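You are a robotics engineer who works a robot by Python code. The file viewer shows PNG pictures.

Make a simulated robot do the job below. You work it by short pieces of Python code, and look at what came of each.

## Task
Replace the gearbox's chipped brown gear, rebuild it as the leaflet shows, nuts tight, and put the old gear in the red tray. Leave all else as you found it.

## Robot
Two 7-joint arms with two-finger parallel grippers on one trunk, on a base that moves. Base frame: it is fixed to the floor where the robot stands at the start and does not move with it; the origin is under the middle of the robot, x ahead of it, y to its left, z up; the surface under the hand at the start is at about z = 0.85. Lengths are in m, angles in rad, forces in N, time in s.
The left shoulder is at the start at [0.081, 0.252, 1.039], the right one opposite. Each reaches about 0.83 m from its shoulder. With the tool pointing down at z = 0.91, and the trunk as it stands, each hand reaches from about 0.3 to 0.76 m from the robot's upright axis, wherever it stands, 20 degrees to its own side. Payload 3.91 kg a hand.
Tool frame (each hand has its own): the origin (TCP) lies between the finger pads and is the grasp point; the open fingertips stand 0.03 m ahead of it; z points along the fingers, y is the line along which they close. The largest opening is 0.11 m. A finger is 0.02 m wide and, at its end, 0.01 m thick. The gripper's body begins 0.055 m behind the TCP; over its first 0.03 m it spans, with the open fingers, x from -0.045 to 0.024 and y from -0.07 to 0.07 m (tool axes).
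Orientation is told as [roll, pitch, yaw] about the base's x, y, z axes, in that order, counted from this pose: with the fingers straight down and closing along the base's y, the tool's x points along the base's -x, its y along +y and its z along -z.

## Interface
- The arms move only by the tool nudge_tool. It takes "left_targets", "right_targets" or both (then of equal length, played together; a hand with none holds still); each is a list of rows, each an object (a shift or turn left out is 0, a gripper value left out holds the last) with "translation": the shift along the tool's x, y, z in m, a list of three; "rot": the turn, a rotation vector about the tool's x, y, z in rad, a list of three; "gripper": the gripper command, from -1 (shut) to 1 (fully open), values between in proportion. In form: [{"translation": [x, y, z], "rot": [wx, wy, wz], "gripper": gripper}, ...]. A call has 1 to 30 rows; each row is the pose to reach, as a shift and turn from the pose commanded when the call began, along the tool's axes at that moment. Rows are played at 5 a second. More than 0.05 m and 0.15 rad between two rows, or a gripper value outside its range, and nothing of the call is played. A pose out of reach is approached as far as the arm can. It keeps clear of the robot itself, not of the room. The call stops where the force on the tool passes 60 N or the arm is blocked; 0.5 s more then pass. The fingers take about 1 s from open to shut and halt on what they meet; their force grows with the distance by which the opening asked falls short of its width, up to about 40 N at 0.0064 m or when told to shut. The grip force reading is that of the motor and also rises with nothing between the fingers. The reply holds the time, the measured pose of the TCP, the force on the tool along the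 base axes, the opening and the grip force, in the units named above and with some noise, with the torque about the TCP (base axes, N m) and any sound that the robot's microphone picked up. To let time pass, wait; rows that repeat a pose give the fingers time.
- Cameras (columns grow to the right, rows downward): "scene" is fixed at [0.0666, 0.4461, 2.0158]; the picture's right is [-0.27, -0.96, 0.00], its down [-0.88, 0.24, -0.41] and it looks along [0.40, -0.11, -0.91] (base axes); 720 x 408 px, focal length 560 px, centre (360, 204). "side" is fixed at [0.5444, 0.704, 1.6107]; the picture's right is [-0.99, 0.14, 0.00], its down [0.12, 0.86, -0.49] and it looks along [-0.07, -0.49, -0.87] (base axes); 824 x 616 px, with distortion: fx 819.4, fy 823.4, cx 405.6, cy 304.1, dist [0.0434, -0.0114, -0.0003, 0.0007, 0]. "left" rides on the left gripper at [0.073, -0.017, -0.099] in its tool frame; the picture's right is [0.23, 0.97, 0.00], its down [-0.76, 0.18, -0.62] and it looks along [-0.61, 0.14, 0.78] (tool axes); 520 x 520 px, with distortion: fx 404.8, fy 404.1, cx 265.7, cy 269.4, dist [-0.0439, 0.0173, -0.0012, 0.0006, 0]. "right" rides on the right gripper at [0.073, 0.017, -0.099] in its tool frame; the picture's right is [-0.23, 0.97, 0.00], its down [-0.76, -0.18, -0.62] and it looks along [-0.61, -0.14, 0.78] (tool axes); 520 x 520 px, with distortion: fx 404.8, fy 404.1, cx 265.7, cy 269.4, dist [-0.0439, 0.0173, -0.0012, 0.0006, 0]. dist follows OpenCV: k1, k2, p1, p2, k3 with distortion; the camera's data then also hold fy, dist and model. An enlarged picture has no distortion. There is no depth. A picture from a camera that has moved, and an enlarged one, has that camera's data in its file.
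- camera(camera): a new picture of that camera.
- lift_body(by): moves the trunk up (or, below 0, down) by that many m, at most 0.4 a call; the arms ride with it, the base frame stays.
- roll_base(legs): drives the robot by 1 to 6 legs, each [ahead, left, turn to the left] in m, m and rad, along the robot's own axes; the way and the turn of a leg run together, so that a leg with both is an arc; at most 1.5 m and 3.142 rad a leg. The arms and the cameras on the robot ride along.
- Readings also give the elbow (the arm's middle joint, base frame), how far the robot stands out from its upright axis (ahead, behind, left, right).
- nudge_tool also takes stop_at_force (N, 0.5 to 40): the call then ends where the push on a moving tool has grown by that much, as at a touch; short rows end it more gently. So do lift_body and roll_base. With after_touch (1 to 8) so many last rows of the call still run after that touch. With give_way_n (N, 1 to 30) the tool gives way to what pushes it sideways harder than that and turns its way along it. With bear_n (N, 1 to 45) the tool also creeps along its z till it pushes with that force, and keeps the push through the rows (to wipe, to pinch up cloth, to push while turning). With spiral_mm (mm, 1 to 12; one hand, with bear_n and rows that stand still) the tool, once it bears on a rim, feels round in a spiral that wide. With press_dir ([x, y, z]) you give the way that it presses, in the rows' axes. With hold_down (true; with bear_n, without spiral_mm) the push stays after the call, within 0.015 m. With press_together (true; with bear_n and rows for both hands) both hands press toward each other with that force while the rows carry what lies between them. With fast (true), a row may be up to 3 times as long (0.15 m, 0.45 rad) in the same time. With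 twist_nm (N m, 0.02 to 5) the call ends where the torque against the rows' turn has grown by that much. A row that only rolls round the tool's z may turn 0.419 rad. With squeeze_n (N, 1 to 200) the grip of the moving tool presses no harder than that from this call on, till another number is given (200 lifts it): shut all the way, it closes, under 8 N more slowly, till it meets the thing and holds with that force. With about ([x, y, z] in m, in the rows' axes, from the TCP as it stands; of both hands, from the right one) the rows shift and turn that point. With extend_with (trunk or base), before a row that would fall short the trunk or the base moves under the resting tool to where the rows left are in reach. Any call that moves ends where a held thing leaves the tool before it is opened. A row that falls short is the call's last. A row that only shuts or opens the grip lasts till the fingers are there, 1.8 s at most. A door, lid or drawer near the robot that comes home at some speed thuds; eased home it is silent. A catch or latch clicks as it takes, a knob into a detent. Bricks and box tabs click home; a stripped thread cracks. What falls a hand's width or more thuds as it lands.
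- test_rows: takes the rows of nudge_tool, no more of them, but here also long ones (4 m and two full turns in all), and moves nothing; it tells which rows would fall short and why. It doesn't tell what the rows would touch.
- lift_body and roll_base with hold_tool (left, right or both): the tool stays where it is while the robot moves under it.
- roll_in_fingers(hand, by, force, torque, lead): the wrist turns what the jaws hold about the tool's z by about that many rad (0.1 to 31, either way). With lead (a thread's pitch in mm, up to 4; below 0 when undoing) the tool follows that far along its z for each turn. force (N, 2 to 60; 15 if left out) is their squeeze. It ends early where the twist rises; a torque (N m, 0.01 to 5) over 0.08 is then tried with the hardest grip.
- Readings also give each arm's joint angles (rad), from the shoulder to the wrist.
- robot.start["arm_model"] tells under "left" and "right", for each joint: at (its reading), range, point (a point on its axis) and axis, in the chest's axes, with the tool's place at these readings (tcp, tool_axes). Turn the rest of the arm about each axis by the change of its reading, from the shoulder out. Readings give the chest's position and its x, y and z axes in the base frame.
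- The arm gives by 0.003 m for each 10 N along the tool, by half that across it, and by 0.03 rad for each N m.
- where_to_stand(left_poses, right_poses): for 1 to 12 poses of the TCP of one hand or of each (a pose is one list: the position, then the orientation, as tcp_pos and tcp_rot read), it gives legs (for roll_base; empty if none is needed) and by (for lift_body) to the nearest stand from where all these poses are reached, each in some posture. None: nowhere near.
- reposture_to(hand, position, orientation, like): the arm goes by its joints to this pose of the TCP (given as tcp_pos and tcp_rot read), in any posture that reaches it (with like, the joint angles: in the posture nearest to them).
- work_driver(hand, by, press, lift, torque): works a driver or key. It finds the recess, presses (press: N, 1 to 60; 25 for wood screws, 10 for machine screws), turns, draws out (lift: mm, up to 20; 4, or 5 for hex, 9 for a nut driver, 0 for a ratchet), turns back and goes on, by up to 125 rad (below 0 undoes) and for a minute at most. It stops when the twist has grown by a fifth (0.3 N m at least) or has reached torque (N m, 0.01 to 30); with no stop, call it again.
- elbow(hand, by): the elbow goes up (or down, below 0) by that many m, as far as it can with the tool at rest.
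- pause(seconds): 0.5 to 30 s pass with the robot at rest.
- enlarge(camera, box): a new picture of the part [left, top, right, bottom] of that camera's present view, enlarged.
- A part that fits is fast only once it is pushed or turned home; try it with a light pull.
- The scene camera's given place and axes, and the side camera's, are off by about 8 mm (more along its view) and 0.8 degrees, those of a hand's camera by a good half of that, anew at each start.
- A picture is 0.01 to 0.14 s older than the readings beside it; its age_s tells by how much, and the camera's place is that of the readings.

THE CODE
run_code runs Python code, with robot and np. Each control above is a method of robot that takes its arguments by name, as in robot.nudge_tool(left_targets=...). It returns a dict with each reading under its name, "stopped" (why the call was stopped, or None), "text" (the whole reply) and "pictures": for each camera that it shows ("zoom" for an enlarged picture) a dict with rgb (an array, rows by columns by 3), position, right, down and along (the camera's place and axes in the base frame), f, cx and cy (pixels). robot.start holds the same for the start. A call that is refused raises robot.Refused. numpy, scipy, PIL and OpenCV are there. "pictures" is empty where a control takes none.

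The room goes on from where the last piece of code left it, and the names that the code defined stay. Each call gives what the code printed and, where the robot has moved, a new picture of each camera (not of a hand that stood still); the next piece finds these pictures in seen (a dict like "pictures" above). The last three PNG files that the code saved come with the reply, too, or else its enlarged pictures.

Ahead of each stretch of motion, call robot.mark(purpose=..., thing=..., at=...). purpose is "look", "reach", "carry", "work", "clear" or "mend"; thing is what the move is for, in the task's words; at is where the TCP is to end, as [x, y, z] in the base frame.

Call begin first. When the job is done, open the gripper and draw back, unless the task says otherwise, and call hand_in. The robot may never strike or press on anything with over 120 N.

Request:
begin()

```text
The code runs in /workdir/runs/start0.
time_s: 0.0
left_tcp_pos: [0.3917, 0.453, 1.0664]
left_tcp_rot: [-0.001, 0.0, 0.002]
left_contact_force: [0.2, 0.0, 0.5]
left_moment: [0.02, -0.01, 0.04]
left_gripper_width: 0.1098
left_grasp_force: 0.0
left_joint angles: [0.454, 1.892, 0.572, 1.866, 2.019, -1.864, 0.478]
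left_elbow: [0.1214, 0.5622, 1.1539]
right_tcp_pos: [0.4302, 0.0467, 1.0457]
right_tcp_rot: [0.0, 0.0, 0.001]
right_contact_force: [0.6, -0.5, 0.4]
right_moment: [0.05, 0.02, 0.0]
right_gripper_width: 0.11
right_grasp_force: 0.0
right_joint angles: [2.306, 0.017, -1.133, 1.55, 1.726, -2.011, 1.6]
right_elbow: [0.4087, -0.2296, 1.0998]
trunk travel left (down, up): [-0.3, 0.214]
robot x, y, heading: [0.0016, 0.0008, -0.002]
stands out: [0.49, 0.316, 0.637, 0.318]
chest position: [0.0648, 0.0001, 1.0504]
chest axes: [[0.8328, 0.0, -0.5536], [0.0, 1.0, 0.0], [0.5536, 0.0, 0.8328]]
at 0 s; pictures: scene, right, left, side
```

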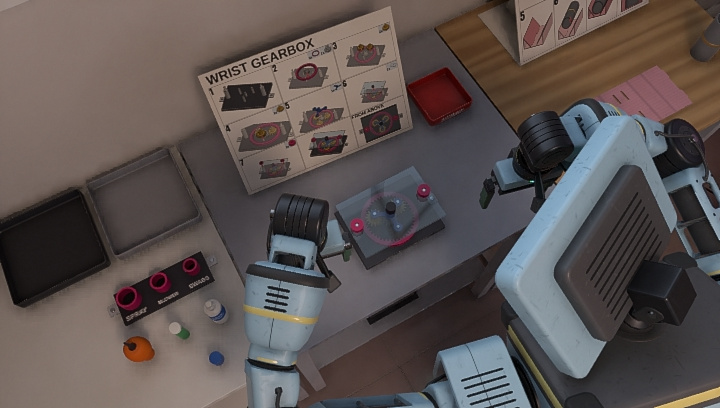

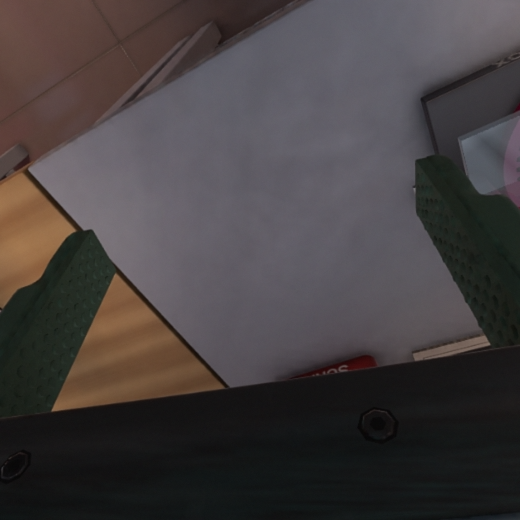

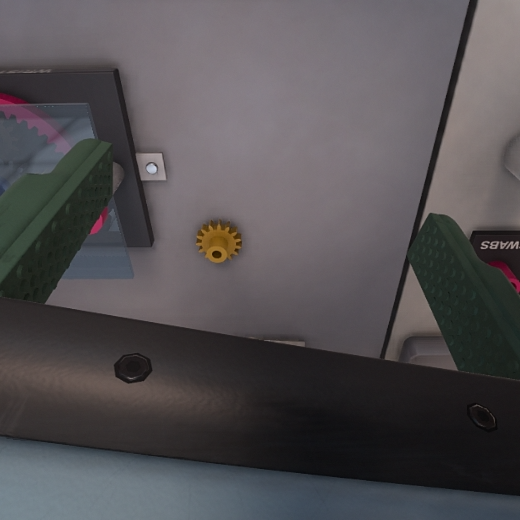

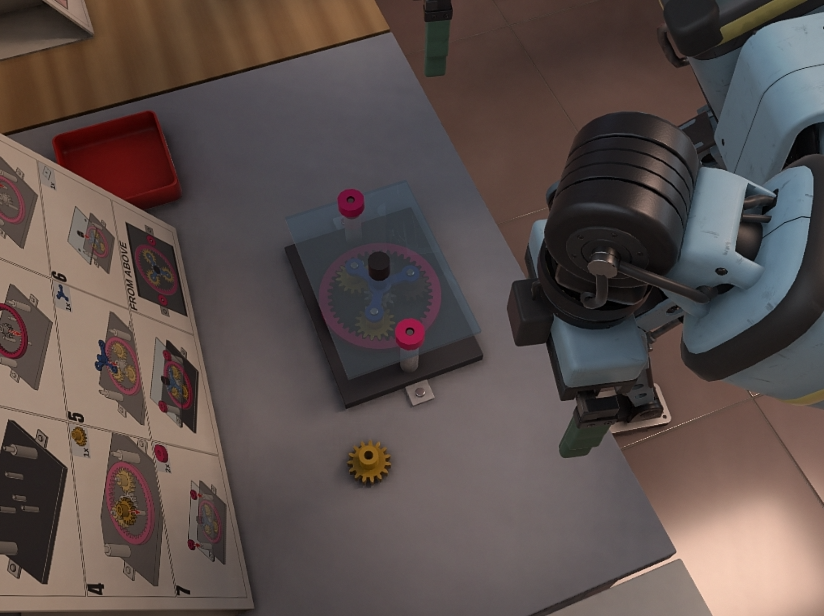

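```python
from PIL import Image
import cv2
def sv(p,name):
    Image.fromarray(p['rgb']).save(name)
r=robot.enlarge(camera='scene',box=[190,0,430,200]); sv(r['pictures']['zoom'],'a.png'); print(r['text'])
r=robot.enlarge(camera='side',box=[270,170,500,420]); sv(r['pictures']['zoom'],'b.png')
r=robot.enlarge(camera='side',box=[0,130,260,616]); Image.fromarray(np.rot90(r['pictures']['zoom']['rgb'],-1)).save('c.png')
print(robot.start.keys()); print(robot.start['arm_model'])
print({k:v for k,v in r['pictures']['zoom'].items() if k!='rgb'})
for c,p in robot.start['pictures'].items(): print(c,{k:v for k,v in p.items() if k!='rgb'})
```

```text
2.04 times; it has an f, cx and cy of its own
dict_keys(['stopped', 'text', 'time_s', 'left_tcp_pos', 'left_tcp_rot', 'left_contact_force', 'left_moment', 'left_gripper_width', 'left_grasp_force', 'left_joint angles', 'left_elbow', 'right_tcp_pos', 'right_tcp_rot', 'right_contact_force', 'right_moment', 'right_gripper_width', 'right_grasp_force', 'right_joint angles', 'right_elbow', 'trunk travel left (down, up)', 'robot x, y, heading', 'stands out', 'chest position', 'chest axes', 'pictures', 'arm_model'])
{'left': {'at': [0.45309, 1.89264, 0.57317, 1.86523, 2.01935, -1.86488, 0.47805], 'range': [[-1.15192, 2.96706], [-0.40143, 2.56563], [-2.56563, 2.56563], [0.03491, 2.51327], [-2.86234, 2.86234], [-2.00713, 2.00713], [-3.00197, 3.00197]], 'point': [[0.02, 0.182, 0.0], [0.02, 0.252, 0.0], [0.0062, 0.3467, 0.0284], [-0.0102, 0.5626, 0.1196], [0.0443, 0.5451, 0.205], [0.1587, 0.4533, 0.3537], [0.1891, 0.4533, 0.3079]], 'axis': [[0.0, -1.0, 0.0], [0.8991, 0.0, 0.4378], [0.1385, -0.9487, -0.2844], [0.8365, 0.2658, -0.4792], [-0.5475, 0.4395, -0.7121], [-0.382, -0.8884, -0.2545], [-0.5539, -0.0004, 0.8326]], 'slides': [False, False, False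, False, False, False, False], 'tcp': [0.2639, 0.4534, 0.1955], 'tool_axes': [[-0.8326, -0.0012, -0.5539], [-0.0012, 1.0, -0.0003], [0.5539, 0.0004, -0.8326]]}, 'right': {'at': [2.30628, 0.0171, -1.1322, 1.55055, 1.72543, -2.00992, 1.60117], 'range': [[-1.15192, 2.96706], [-0.40143, 2.56563], [-2.56563, 2.56563], [0.03491, 2.51327], [-2.86234, 2.86234], [-2.00713, 2.00713], [-3.00197, 3.00197]], 'point': [[0.02, -0.182, 0.0], [0.02, -0.252, 0.0], [0.094, -0.2537, 0.067], [0.2585, -0.2306, 0.233], [0.2556, -0.1427, 0.2862], [0.2016, 0.0463, 0.357], [0.2321, 0.0463, 0.3112]], 'axis': [[0.0, -1.0, 0.0], [0.6709, 0.0, -0.7415], [0.7414, -0.0172, 0.6708], [-0.6128, -0.4246, 0.6664], [-0.2583, 0.9047, 0.3389], [0.8323, 0.0303, 0.5535], [0.5538, 0.0, -0.8326]], 'slides': [False, False, False, False, False, False, False], 'tcp': [0.3068, 0.0463, 0.1988], 'tool_axes': [[-0.8326, 0.0001, -0.5538], [0.0001, 1.0, 0.0001], [0.5538, 0.0, -0.8326]]}}
{'position': array([0.5444, 0.704 , 1.6107]), 'right': array([-0.9904,  0.1385,  0.    ]), 'down': array([ 0.1205,  0.8612, -0.4939]), 'along': array([-0.0684, -0.4891, -0.8695]), 'f': 1044.5, 'cx': 531.2, 'cy': 220.0, 'age_s': 0.065}
scene {'position': array([0.0666, 0.4461, 2.0158]), 'right': array([-0.2654, -0.9641,  0.    ]), 'down': array([-0.8777,  0.2416, -0.4137]), 'along': array([ 0.3989, -0.1098, -0.9104]), 'f': 560.5, 'cx': 360.0, 'cy': 204.0, 'age_s': 0.088}
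right {'position': array([0.3561, 0.0625, 1.1427]), 'right': array([0.2277, 0.9737, 0.0017]), 'down': array([ 0.7617, -0.1792,  0.6227]), 'along': array([ 0.6066, -0.1405, -0.7825]), 'f': 404.8, 'cx': 265.7, 'cy': 269.4, 'fy': 404.1, 'dist': array([-0.0439,  0.0173, -0.0012,  0.0006,  0.    ]), 'model': 'radial', 'age_s': 0.073}
left {'position': array([0.3185, 0.4365, 1.1642]), 'right': array([-0.2277,  0.9738,  0.0018]), 'down': array([0.7612, 0.1769, 0.624 ]), 'along': array([ 0.6073,  0.1434, -0.7814]), 'f': 404.8, 'cx': 265.7, 'cy': 269.4, 'fy': 404.1, 'dist': array([-0.0439,  0.0173, -0.0012,  0.0006,  0.    ]), 'model': 'radial', 'age_s': 0.074}
side {'position': array([0.5444, 0.704 , 1.6107]), 'right': array([-0.9904,  0.1385,  0.    ]), 'down': array([ 0.1205,  0.8612, -0.4939]), 'along': array([-0.0684, -0.4891, -0.8695]), 'f': 819.4, 'cx': 405.6, 'cy': 304.1, 'fy': 823.4, 'dist': array([ 0.0434, -0.0114, -0.0003,  0.0007,  0.    ]), 'model': 'radial', 'age_s': 0.065}
at 0 s; pictures: a.png, b.png, c.png
```

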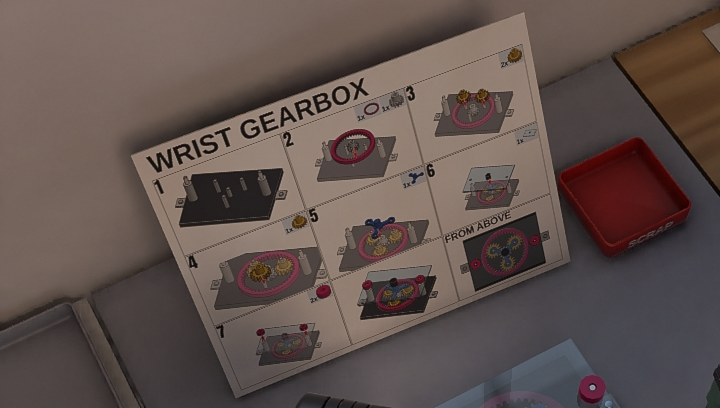

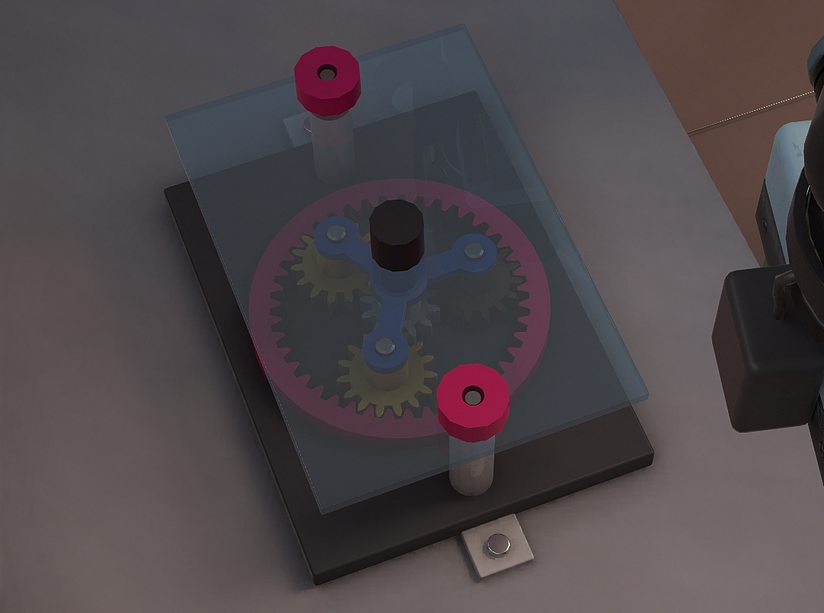

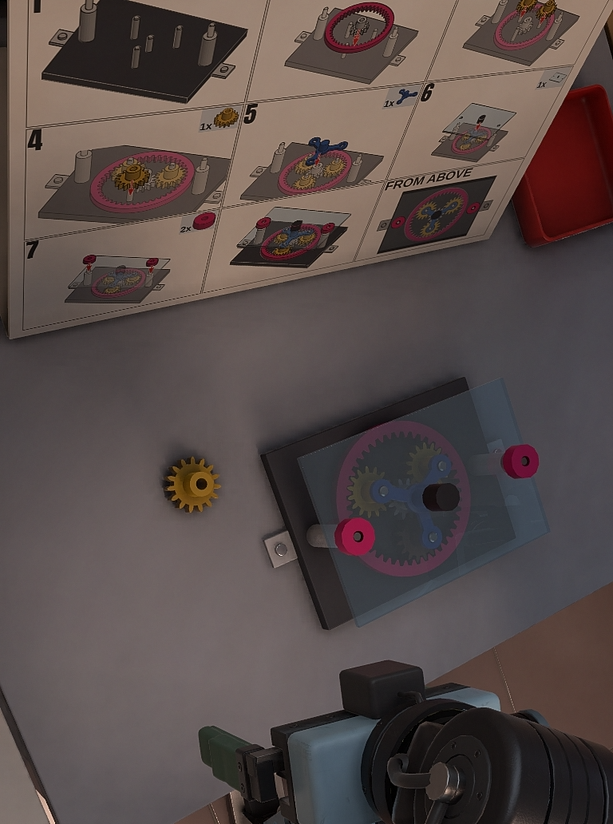

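```python
def zoom(cam,box,name=None,rot=0):
    r=robot.enlarge(camera=cam,box=box); p=r['pictures']['zoom']
    if name: Image.fromarray(np.rot90(p['rgb'],rot)).save(name)
    return p
ims=[]
for box in ([205,60,325,128],[285,20,405,88],[220,110,340,178],[300,70,420,138],[235,130,355,198],[310,100,430,168]):
    ims.append(zoom('scene',box)['rgb'])
Image.fromarray(np.vstack([np.hstack(ims[0:2]),np.hstack(ims[2:4]),np.hstack(ims[4:6])])).save('a.png')
ims=[]
for box in ([70,300,200,430],[60,420,200,616],[110,210,200,330],[130,320,240,450]):
    ims.append(np.rot90(zoom('side',box)['rgb'],-1))
print([i.shape for i in ims])
Image.fromarray(np.hstack(ims[:2])).save('b.png')
Image.fromarray(np.hstack(ims[2:])).save('c.png')
```

```text
[(824, 613, 3), (824, 613, 3), (824, 613, 3), (824, 613, 3)]
at 0 s; pictures: a.png, b.png, c.png
```

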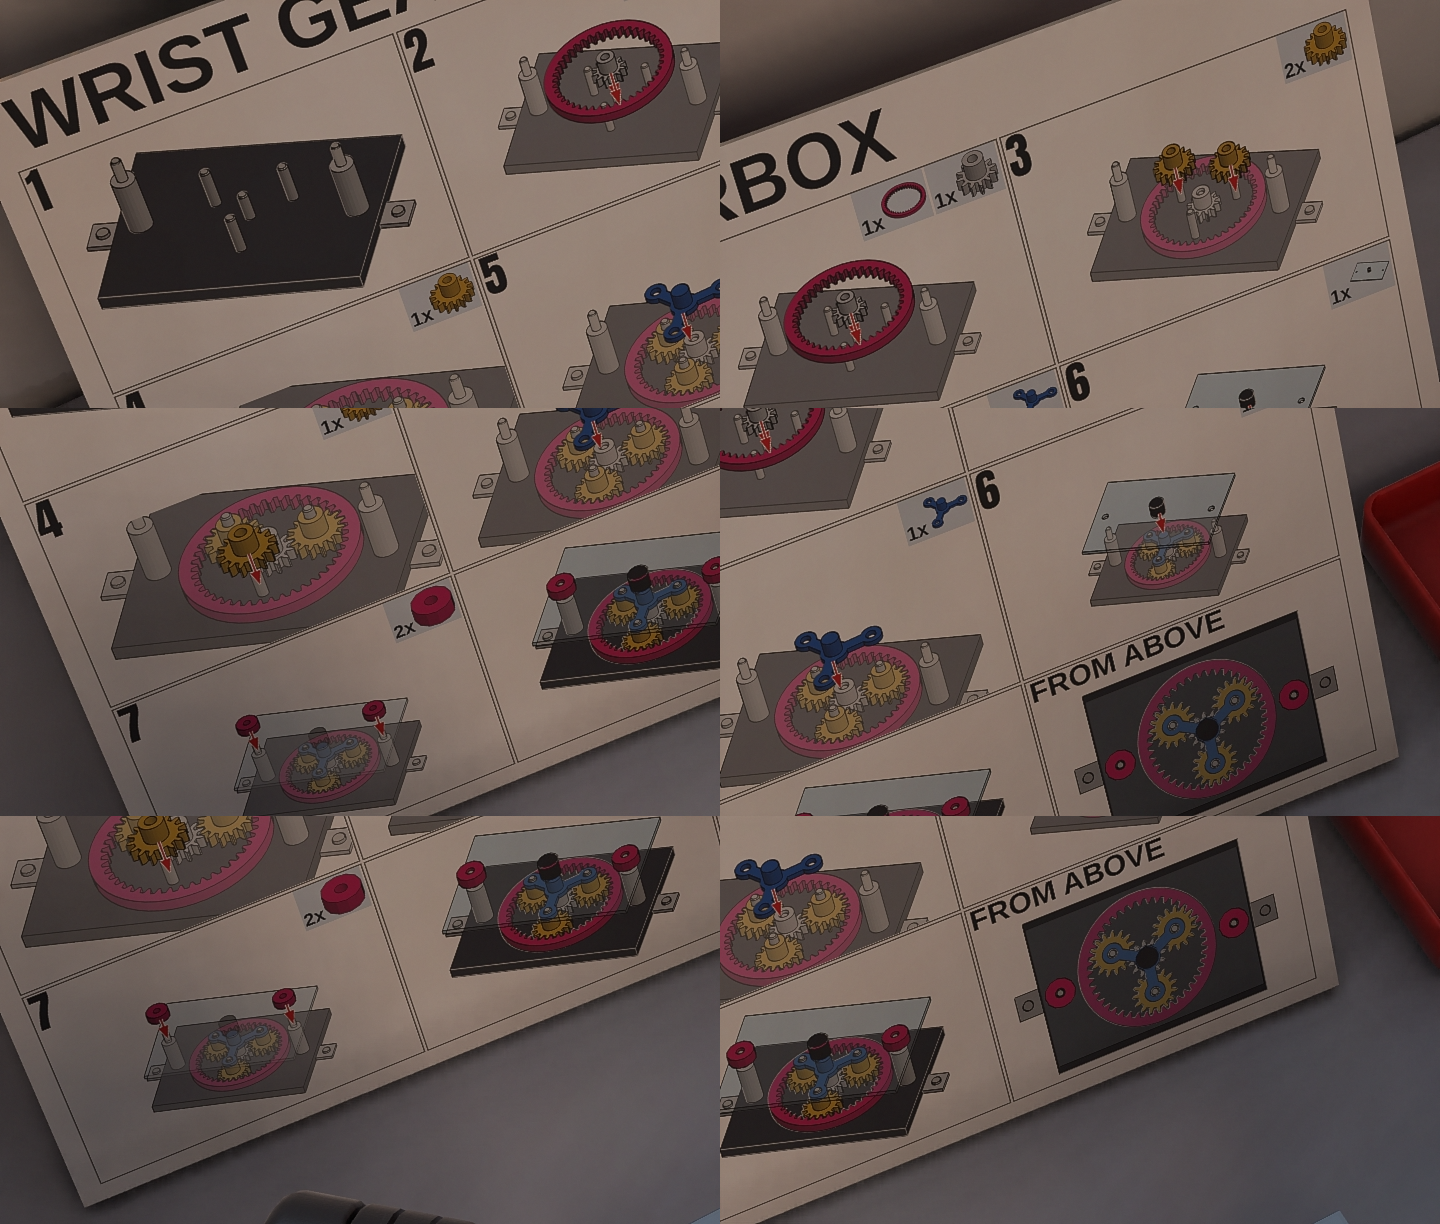

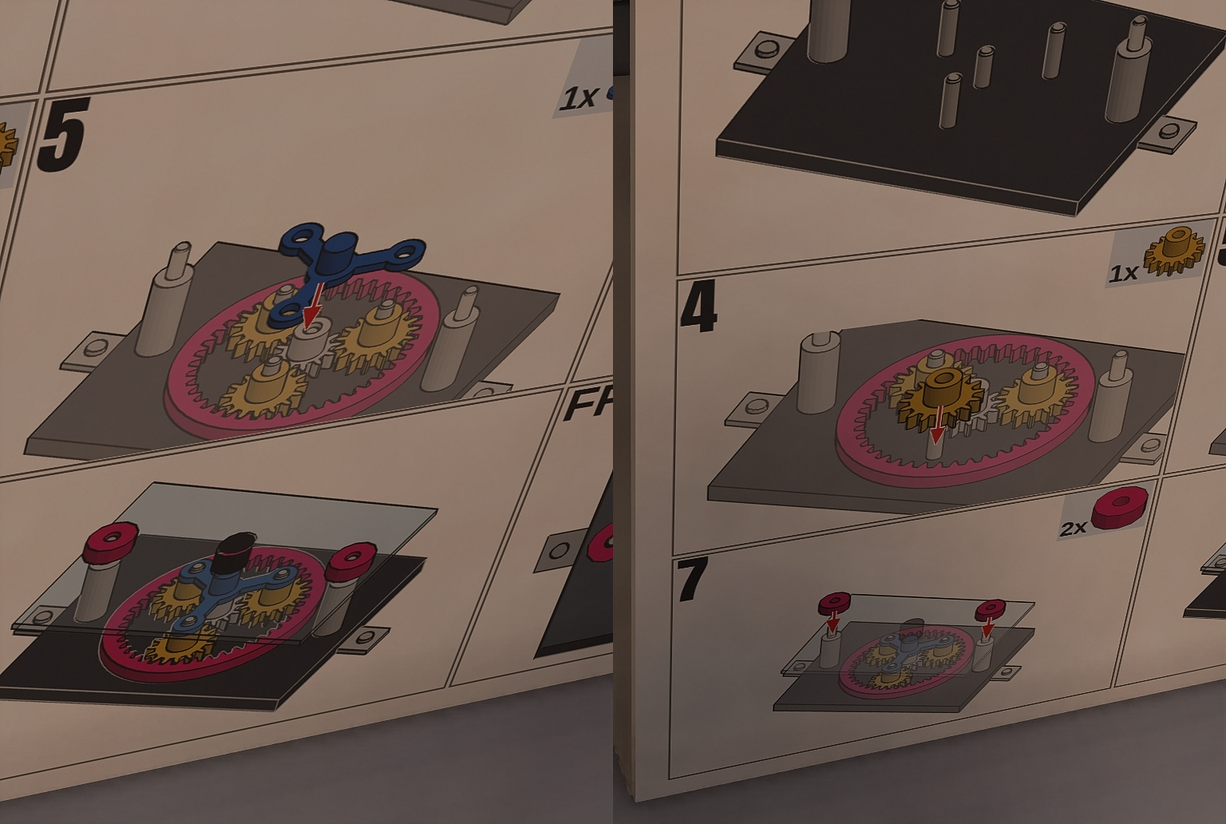

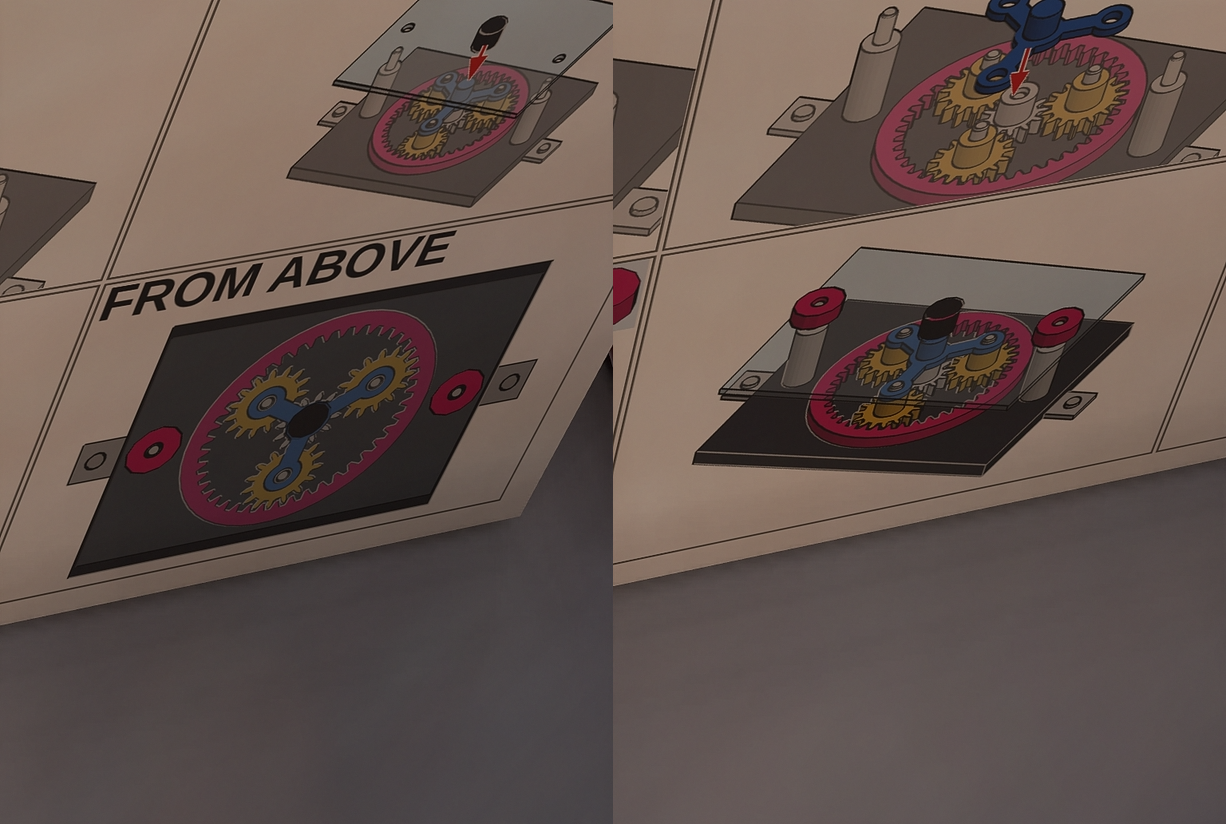

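```python
Z={}
Z['sc']=zoom('scene',[300,160,490,275],'a.png')
Z['si']=zoom('side',[300,220,460,360],'b.png')
Z['l']=zoom('left',[0,40,280,320],'c.png')
Image.fromarray(Z['sc']['rgb']).resize((1440,816),Image.LANCZOS).save('a.png')
for k,p in Z.items(): print(k,{k:v for k,v in p.items() if k!='rgb'},p['rgb'].shape)
```

```text
sc {'position': array([0.0666, 0.4461, 2.0158]), 'right': array([-0.2654, -0.9641,  0.    ]), 'down': array([-0.8777,  0.2416, -0.4137]), 'along': array([ 0.3989, -0.1098, -0.9104]), 'f': 1988.5, 'cx': 235.8, 'cy': 156.1, 'age_s': 0.088} (408, 720, 3)
si {'position': array([0.5444, 0.704 , 1.6107]), 'right': array([-0.9904,  0.1385,  0.    ]), 'down': array([ 0.1205,  0.8612, -0.4939]), 'along': array([-0.0684, -0.4891, -0.8695]), 'f': 3606.2, 'cx': 524.6, 'cy': 368.1, 'age_s': 0.065} (613, 824, 3)
l {'position': array([0.3185, 0.4365, 1.1642]), 'right': array([-0.2277,  0.9738,  0.0018]), 'down': array([0.7612, 0.1769, 0.624 ]), 'along': array([ 0.6073,  0.1434, -0.7814]), 'f': 734.2, 'cx': 493.7, 'cy': 425.9, 'age_s': 0.074} (520, 520, 3)
at 0 s; pictures: b.png, c.png, a.png
```

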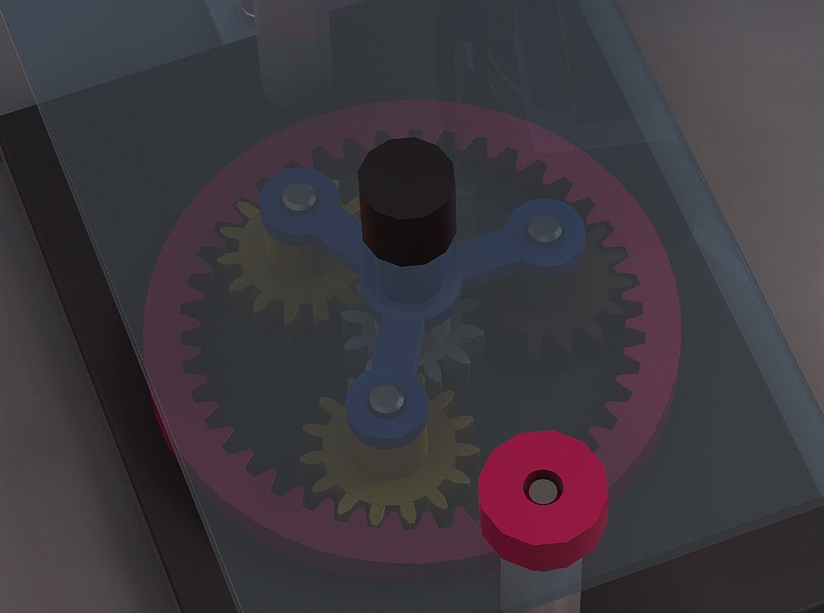

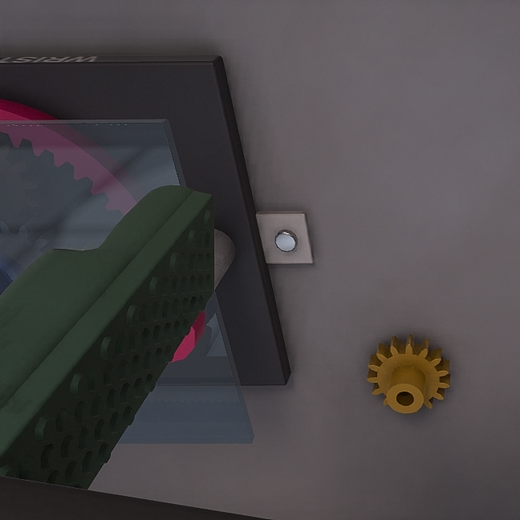

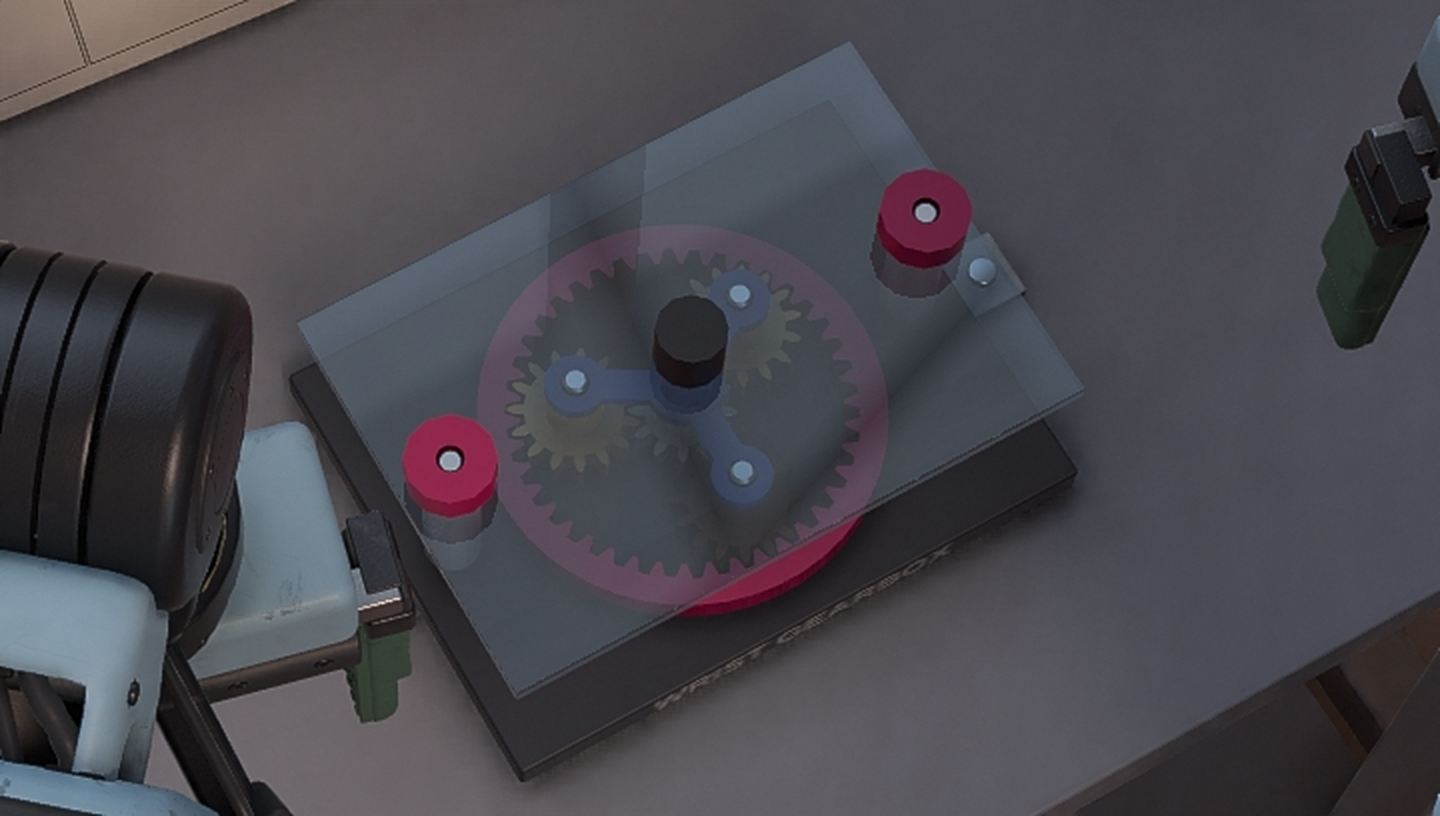

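```python
from scipy.spatial.transform import Rotation as Rot
from scipy.optimize import least_squares
np.set_printoptions(precision=4,suppress=True,linewidth=160)
def ray(p,u,v):
    if 'dist' in p:
        K=np.array([[p['f'],0,p['cx']],[0,p['fy'],p['cy']],[0,0,1]])
        x,y=cv2.undistortPoints(np.array([[[u,v]]],float),K,np.array(p['dist'])).ravel()
    else:
        x=(u-p['cx'])/p['f']; y=(v-p['cy'])/p['f']
    d=x*p['right']+y*p['down']+p['along']
    return np.array(p['position']),d/np.linalg.norm(d)
def onz(p,u,v,z):
    o,d=ray(p,u,v); return o+d*(z-o[2])/d[2]
def tri(*obs):
    A=np.zeros((3,3));b=np.zeros(3);rs=[]
    for p,u,v in obs:
        o,d=ray(p,u,v); M=np.eye(3)-np.outer(d,d); A+=M;b+=M@o; rs.append((o,M))
    x=np.linalg.solve(A,b)
    return x,[round(float(np.linalg.norm(M@(x-o))),4) for o,M in rs]
Z['si2']=zoom('side',[270,170,500,420])
Z['si3']=zoom('side',[320,360,460,500],'b.png')
sc,si,si2=Z['sc'],Z['si'],Z['si2']
for n,a,b in [('nutL',(450,461),(472.5,397)),('nutR',(926,213),(327,74)),('knob',(691,328),(397,222)),('pinA',(575,380),(385,346)),('pinB',(740,294),(336,232)),('pinC',(742,471),(473.5,250)),
  ('cov1',(298,324),(322,513)),('cov2',(851,42),(165,117)),('cov3',(1085,389),(464,25)),('cov4',(517,695),(650,396)),
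  ('b1',(290,376),(314,577)),('b2',(831,99),(164,189)),('b3',(1077,470),(477,91)),('b4',(523,770),(654,453))]:
    print(n,*tri((sc,a[0]/2,a[1]/2),(si2,*b)))
print('bolt',tri((Z['l'],285.5,241.5),(si2,498,544)))
print('b1',tri((Z['l'],286,385),(si2,314,577)))
print('b4',tri((Z['l'],216,61),(si2,654,453)))
print('cov1',tri((Z['l'],252,443),(si2,322,513)))
print('gear',tri((Z['l'],404.5,398.5),(robot.start['pictures']['side'],368.5,455)))
Z['r']=zoom('right',[380,30,520,220],'a.png')
Z['tray']=zoom('scene',[380,50,540,140],'c.png')
```

```text
nutL [0.4953 0.3391 0.9204] [0.0081, 0.0081]
nutR [0.5351 0.1768 0.9196] [0.0082, 0.0082]
knob [0.515  0.2585 0.9255] [0.0084, 0.0084]
pinA [0.5253 0.291  0.8833] [0.0086, 0.0086]
pinB [0.5395 0.2329 0.8834] [0.0085, 0.0085]
pinC [0.4825 0.25   0.8836] [0.0085, 0.0085]
cov1 [0.5587 0.3705 0.9009] [0.0086, 0.0086]
cov2 [0.6065 0.1761 0.9011] [0.0083, 0.0083]
cov3 [0.4724 0.1453 0.9033] [0.009, 0.009]
cov4 [0.4248 0.339  0.904 ] [0.009, 0.009]
b1 [0.5656 0.3737 0.8476] [0.0087, 0.0087]
b2 [0.6141 0.176  0.8471] [0.0087, 0.0087]
b3 [0.4662 0.1427 0.8502] [0.0095, 0.0095]
b4 [0.4187 0.3384 0.8503] [0.0092, 0.0092]
bolt (array([0.4835, 0.3754, 0.8424]), [0.0004, 0.0004])
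b1 (array([0.5602, 0.3822, 0.8505]), [0.0002, 0.0002])
b4 (array([0.4119, 0.3433, 0.8417]), [0.0008, 0.0008])
cov1 (array([0.5535, 0.3792, 0.906 ]), [0.0009, 0.0009])
gear (array([0.543 , 0.4428, 0.8668]), [0.0006, 0.0006])
at 0 s; pictures: b.png, a.png, c.png
```

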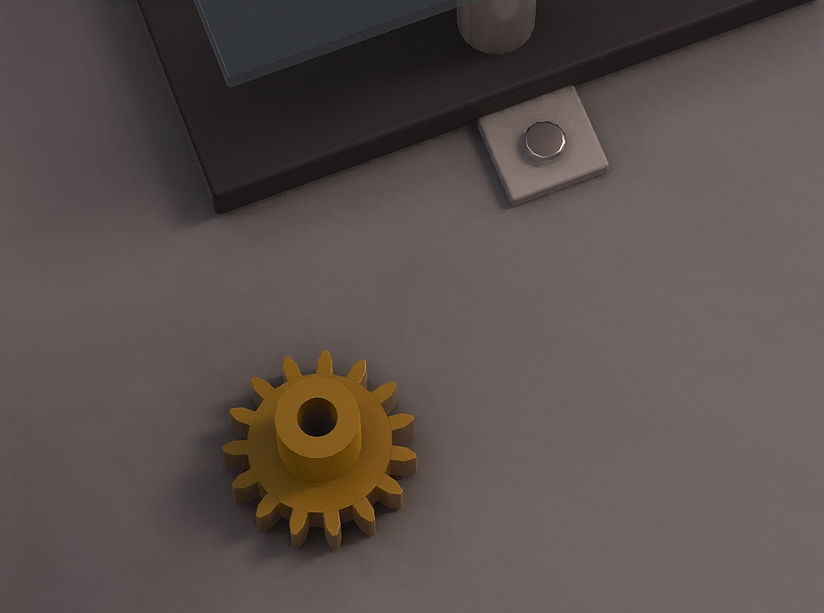

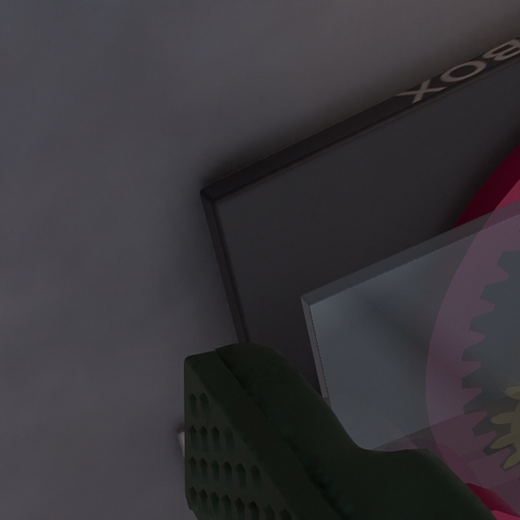

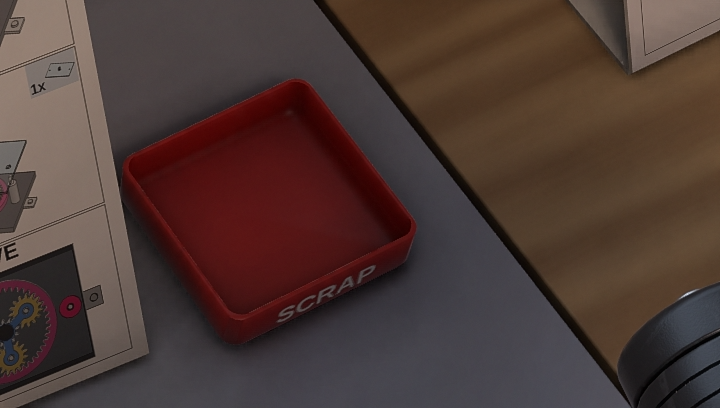

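```python
S0=robot.start['pictures']
for k in S0: S0[k]['cam']=k
for k,c in dict(sc='scene',si='side',si2='side',si3='side',l='left',r='right',tray='scene').items(): Z[k]['cam']=c
def zoom(cam,box,name=None,rot=0):
    r=robot.enlarge(camera=cam,box=[int(round(b)) for b in box]); p=r['pictures']['zoom']; p['cam']=cam
    if name: Image.fromarray(np.rot90(p['rgb'],rot)).save(name)
    return p
def bright(im,g=0.6):
    return (255*(im/255.)**g).astype(np.uint8)
Z['f1']=zoom('side',[530,380,668,483]); Z['f2']=zoom('side',[370,0,508,103])
Image.fromarray(bright(np.hstack([Z['f1']['rgb'],Z['f2']['rgb']]))).save('a.png')
Z['f3']=zoom('left',[60,110,190,240]); Z['f4']=zoom('left',[380,190,510,320])
Image.fromarray(bright(np.hstack([Z['f3']['rgb'],Z['f4']['rgb']]))).save('b.png')
# top-down map from the side camera
def proj(p,X):
    X=np.atleast_2d(X)-p['position']
    z=X@p['along']; x=X@p['right']/z; y=X@p['down']/z
    if 'dist' in p:
        k1,k2,p1,p2,k3=p['dist']; r2=x*x+y*y; s=1+k1*r2+k2*r2*r2+k3*r2**3
        x,y=x*s+2*p1*x*y+p2*(r2+2*x*x),y*s+p1*(r2+2*y*y)+2*p2*x*y
    return np.stack([p['cx']+p['f']*x,p['cy']+p.get('fy',p['f'])*y],-1)
s=S0['side']
for n,uv in dict(tFR=(389,33),tFL=(675,552),tL=(520,615),tR=(10,133),leafL=(253,608),leafR=(177,229)).items(): print(n,onz(s,*uv,0.84))
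for n,uv in dict(a=(54,135),b=(154,110),c=(180,181)).items(): print('tray',n,onz(s,*uv,0.87))
print(tri((s,54,135),(Z['tray'],300,78)),tri((s,154,110),(Z['tray'],417,228)),tri((s,180,181),(Z['tray'],236,320)))
```

```text
tFR [ 0.4487 -0.139   0.84  ]
tFL [0.2752 0.5625 0.84  ]
tL [0.4272 0.5967 0.84  ]
tR [ 0.926 -0.031  0.84 ]
leafL [0.6612 0.5581 0.84  ]
leafR [0.7277 0.1377 0.84  ]
tray a [0.8609 0.0073 0.87  ]
tray b [ 0.7466 -0.0165  0.87  ]
tray c [0.7169 0.0942 0.87  ]
(array([0.8678, 0.0008, 0.8708]), [0.0076, 0.0076]) (array([ 0.7548, -0.0264,  0.8695]), [0.0095, 0.0095]) (array([0.7236, 0.0882, 0.8731]), [0.0091, 0.0091])
at 0 s; pictures: a.png, b.png
```

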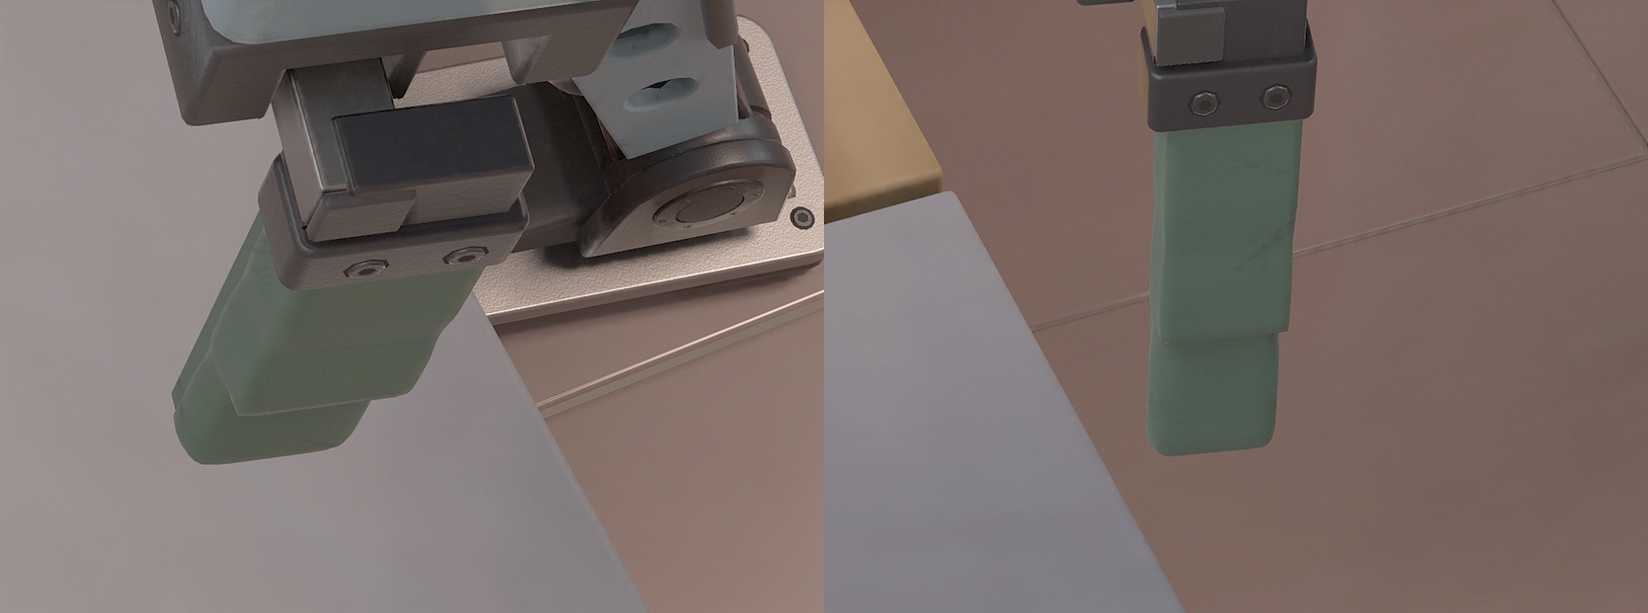

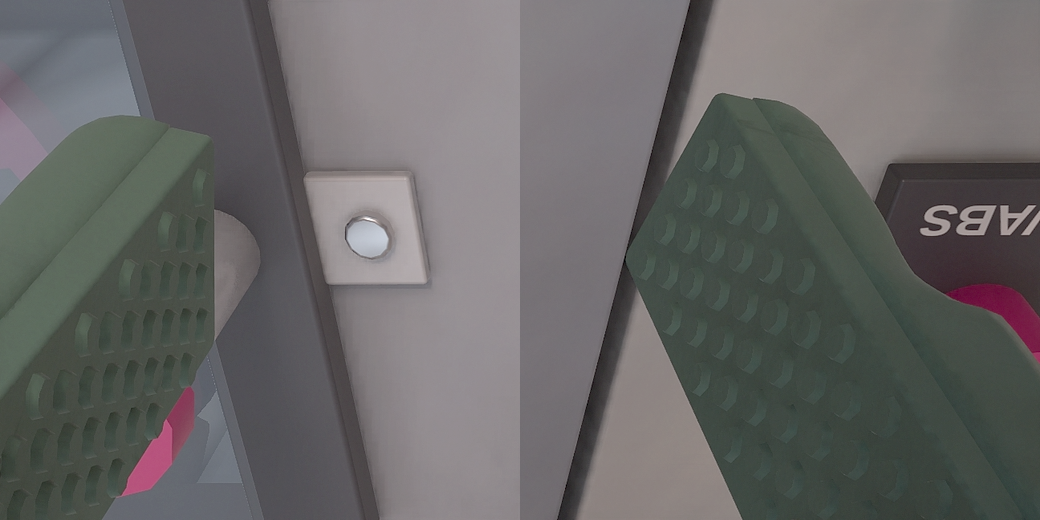

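```python
R0=np.diag([-1.,1,-1])
def Rof(rpy): return Rot.from_euler('xyz',rpy).as_matrix()@R0
def rpyof(R): return Rot.from_matrix(R@R0.T).as_euler('xyz')
last=robot.start
CMD={h:(np.array(last[h+'_tcp_pos']),Rof(last[h+'_tcp_rot'])) for h in('left','right')}
def row(h,p,R,g=None):
    p0,Rc=CMD[h]
    d={'translation':(Rc.T@(np.array(p)-p0)).tolist(),'rot':Rot.from_matrix(Rc.T@R).as_rotvec().tolist()}
    if g is not None: d['gripper']=float(g)
    return d
def test(h,poses):
    r=robot.test_rows(**{h+'_targets':[row(h,p[:3],Rof(p[3:])) for p in poses]}); return r['text']
for yaw in (0.24,0,-0.6,-1.33):
    print(yaw,test('left',[[0.49,0.345,1.0,0,0,yaw],[0.49,0.345,0.935,0,0,yaw],[0.53,0.18,0.935,0,0,yaw],[0.53,0.18,1.0,0,0,yaw],[0.48,0.255,0.89,0,0,yaw],[0.543,0.443,0.88,0,0,yaw],[0.53,0.02,0.88,0,0,yaw],[0.77,0.06,0.95,0,0,yaw],[0.77,0.06,0.89,0,0,yaw]]))
for yaw in (0.24,0.9):
    print('R',yaw,test('right',[[0.53,0.18,1.0,0,0,yaw],[0.53,0.18,0.935,0,0,yaw],[0.51,0.262,0.94,0,0,yaw],[0.51,0.262,1.0,0,0,yaw],[0.48,0.255,0.89,0,0,yaw],[0.77,0.04,0.89,0,0,yaw]]))
L=[[0.49,0.345,0.935,0,0,0.24],[0.48,0.255,0.89,0,0,0.24],[0.543,0.443,0.88,0,0,0.24],[0.53,0.18,0.935,0,0,0.24]]
print(robot.where_to_stand(left_poses=L+[[0.78,0.05,0.89,0,0,0.24]])['text'])
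print(robot.where_to_stand(left_poses=L,right_poses=[[0.53,0.18,0.935,0,0,0.24],[0.51,0.262,0.94,0,0,0.24],[0.48,0.255,0.89,0,0,0.24],[0.78,0.05,0.89,0,0,0.24]])['text'])
for s in(-1,1):
    for x in(-0.01,0.01):
        X=CMD['left'][0]+CMD['left'][1]@np.array([x,s*0.055,0.03]); print(s,x,proj(Z['f3' if s<0 else 'f4'],X))
```

```text
0.24 left hand would fall short: row 7, 8, 9 (row 7: joint 2 at its end (1 is at the shoulder); short by 0.125 m and 0.0 rad; no clear posture reaches the last pose from here; it does with the base 0.2 m ahead and 0.0 to the left; with extend_with the robot looks for a place from which the rows are in reach)
0 left hand would fall short: row 7, 8, 9 (row 7: joint 2 at its end (1 is at the shoulder); short by 0.125 m and 0.0 rad; no clear posture reaches the last pose from here; it does with the base 0.2 m ahead and 0.0 to the left; with extend_with the robot looks for a place from which the rows are in reach)
-0.6 left hand would fall short: row 7, 8, 9 (row 7: joint 2 at its end (1 is at the shoulder); short by 0.126 m and 0.0 rad; no clear posture reaches the last pose from here; it does with the base 0.2 m ahead and 0.0 to the left; with extend_with the robot looks for a place from which the rows are in reach)
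-1.33 left hand would fall short: row 7, 8, 9 (row 7: joint 2 at its end (1 is at the shoulder); short by 0.126 m and 0.0 rad; no clear posture reaches the last pose from here; it does with the base 0.2 m ahead and 0.0 to the left; with extend_with the robot looks for a place from which the rows are in reach)
R 0.24 right hand would fall short: row 1, 2, 3, 4, 5, 6 (row 1: the arm would meet the robot's body; short by 0.082 m and 0.105 rad; no clear posture reaches the last pose from here; it does with the base 0.2 m ahead and 0.0 to the left; with extend_with the robot looks for a place from which the rows are in reach)
R 0.9 right hand would fall short: row 1, 2, 3, 4, 5, 6 (row 1: the arm would meet the robot's body; short by 0.082 m and 0.419 rad; no clear posture reaches the last pose from here; it does with the base 0.2 m ahead and 0.0 to the left; with extend_with the robot looks for a place from which the rows are in reach)
legs: [[0.075, -0.075, 0.0], [0.0, 0.0, -0.524]]
by: 0.0
legs: [[0.15, 0.225, 0.0], [0.0, 0.0, 0.262]]
by: 0.1
-1 -0.01 [[197.3852 381.5687]]
-1 0.01 [[194.5235 177.101 ]]
1 -0.01 [[ 48.9244 277.8976]]
1 0.01 [[137.7643 112.3845]]
at 0 s; pictures: scene, side
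```

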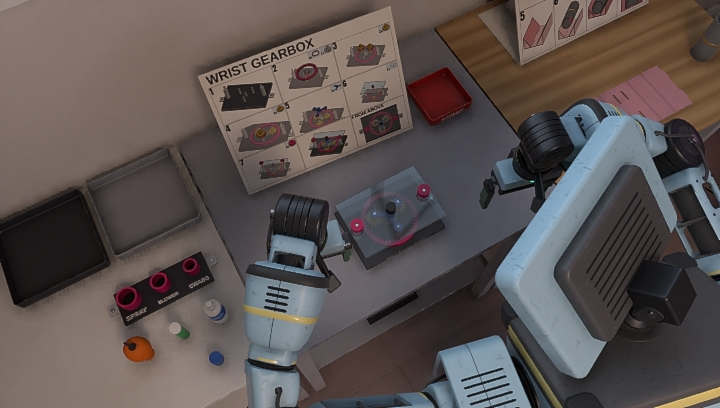

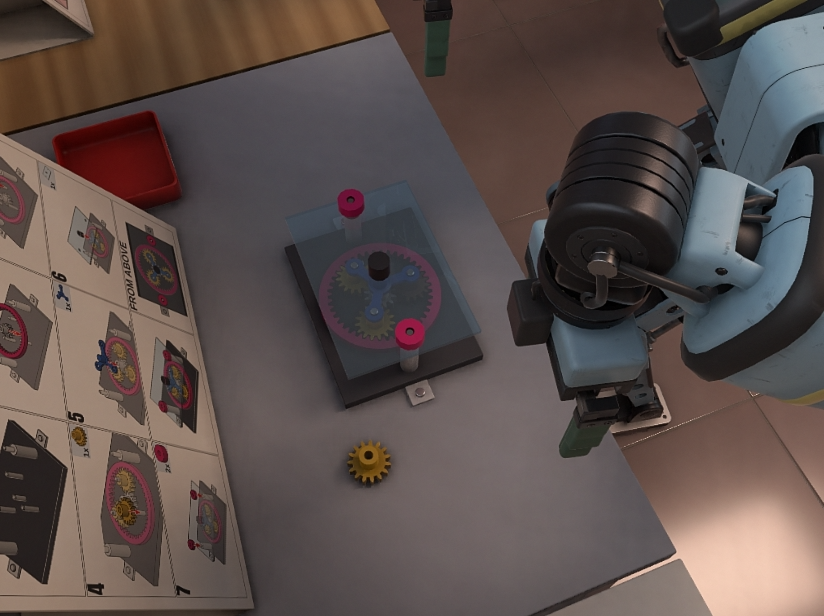

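```python
p=zoom('side',[450,150,824,616]); Image.fromarray(bright(p['rgb'])).save('a.png')
p=zoom('scene',[260,200,620,408]); Image.fromarray(bright(p['rgb'],0.5)).resize((1440,816)).save('b.png')
p=zoom('right',[0,0,330,250]); Image.fromarray(bright(p['rgb'],0.6)).save('c.png')
for ex in ([[0.55,0.02,0.88,0,0,0.24]],[[0.77,0.06,0.89,0,0,0]],[[0.77,0.06,0.89,0,-0.2,0]],[[0.77,0.06,0.89,0,-0.5,-0.2]]):
    print(ex,robot.where_to_stand(left_poses=L+ex)['text'])
# emulate a turned base: express the goals in the robot's frame
def inrob(P,bx,by,th):
    c,s=np.cos(th),np.sin(th); x,y=P[0]-bx,P[1]-by
    return [c*x+s*y,-s*x+c*y,P[2],P[3],P[4],P[5]-th]
for th in(-0.35,-0.45,-0.55):
  for yaw in (0.24,):
    G=[[0.49,0.345,1.0,0,0,yaw],[0.49,0.345,0.935,0,0,yaw],[0.40,0.42,0.875,0,0,yaw],[0.53,0.18,0.935,0,0,yaw],[0.53,0.18,1.0,0,0,yaw],[0.48,0.255,0.89,0,0,yaw],[0.543,0.443,0.88,0,0,yaw],[0.55,0.02,0.88,0,0,yaw],[0.78,0.05,0.95,0,0,yaw],[0.78,0.05,0.885,0,0,yaw]]
    print(th,yaw,test('left',[inrob(g,0,0,th) for g in G]))
```

```text
[[0.55, 0.02, 0.88, 0, 0, 0.24]] legs: []
by: 0.0
[[0.77, 0.06, 0.89, 0, 0, 0]] legs: [[0.075, -0.075, 0.0], [0.0, 0.0, -0.524]]
by: 0.0
[[0.77, 0.06, 0.89, 0, -0.2, 0]] legs: [[0.15, -0.075, 0.0]]
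by: 0.0
[[0.77, 0.06, 0.89, 0, -0.5, -0.2]] legs: [[0.15, -0.075, 0.0]]
by: 0.0
-0.35 0.24 left hand would fall short: row 9 (row 9: the arm is stretched; short by 0.004 m and 0.0 rad; another posture of the arm reaches the last pose; with extend_with the robot looks for a place from which the rows are in reach)
-0.45 0.24 every row is in reach
-0.55 0.24 every row is in reach
at 0 s; pictures: scene, side, a.png, b.png, c.png
```

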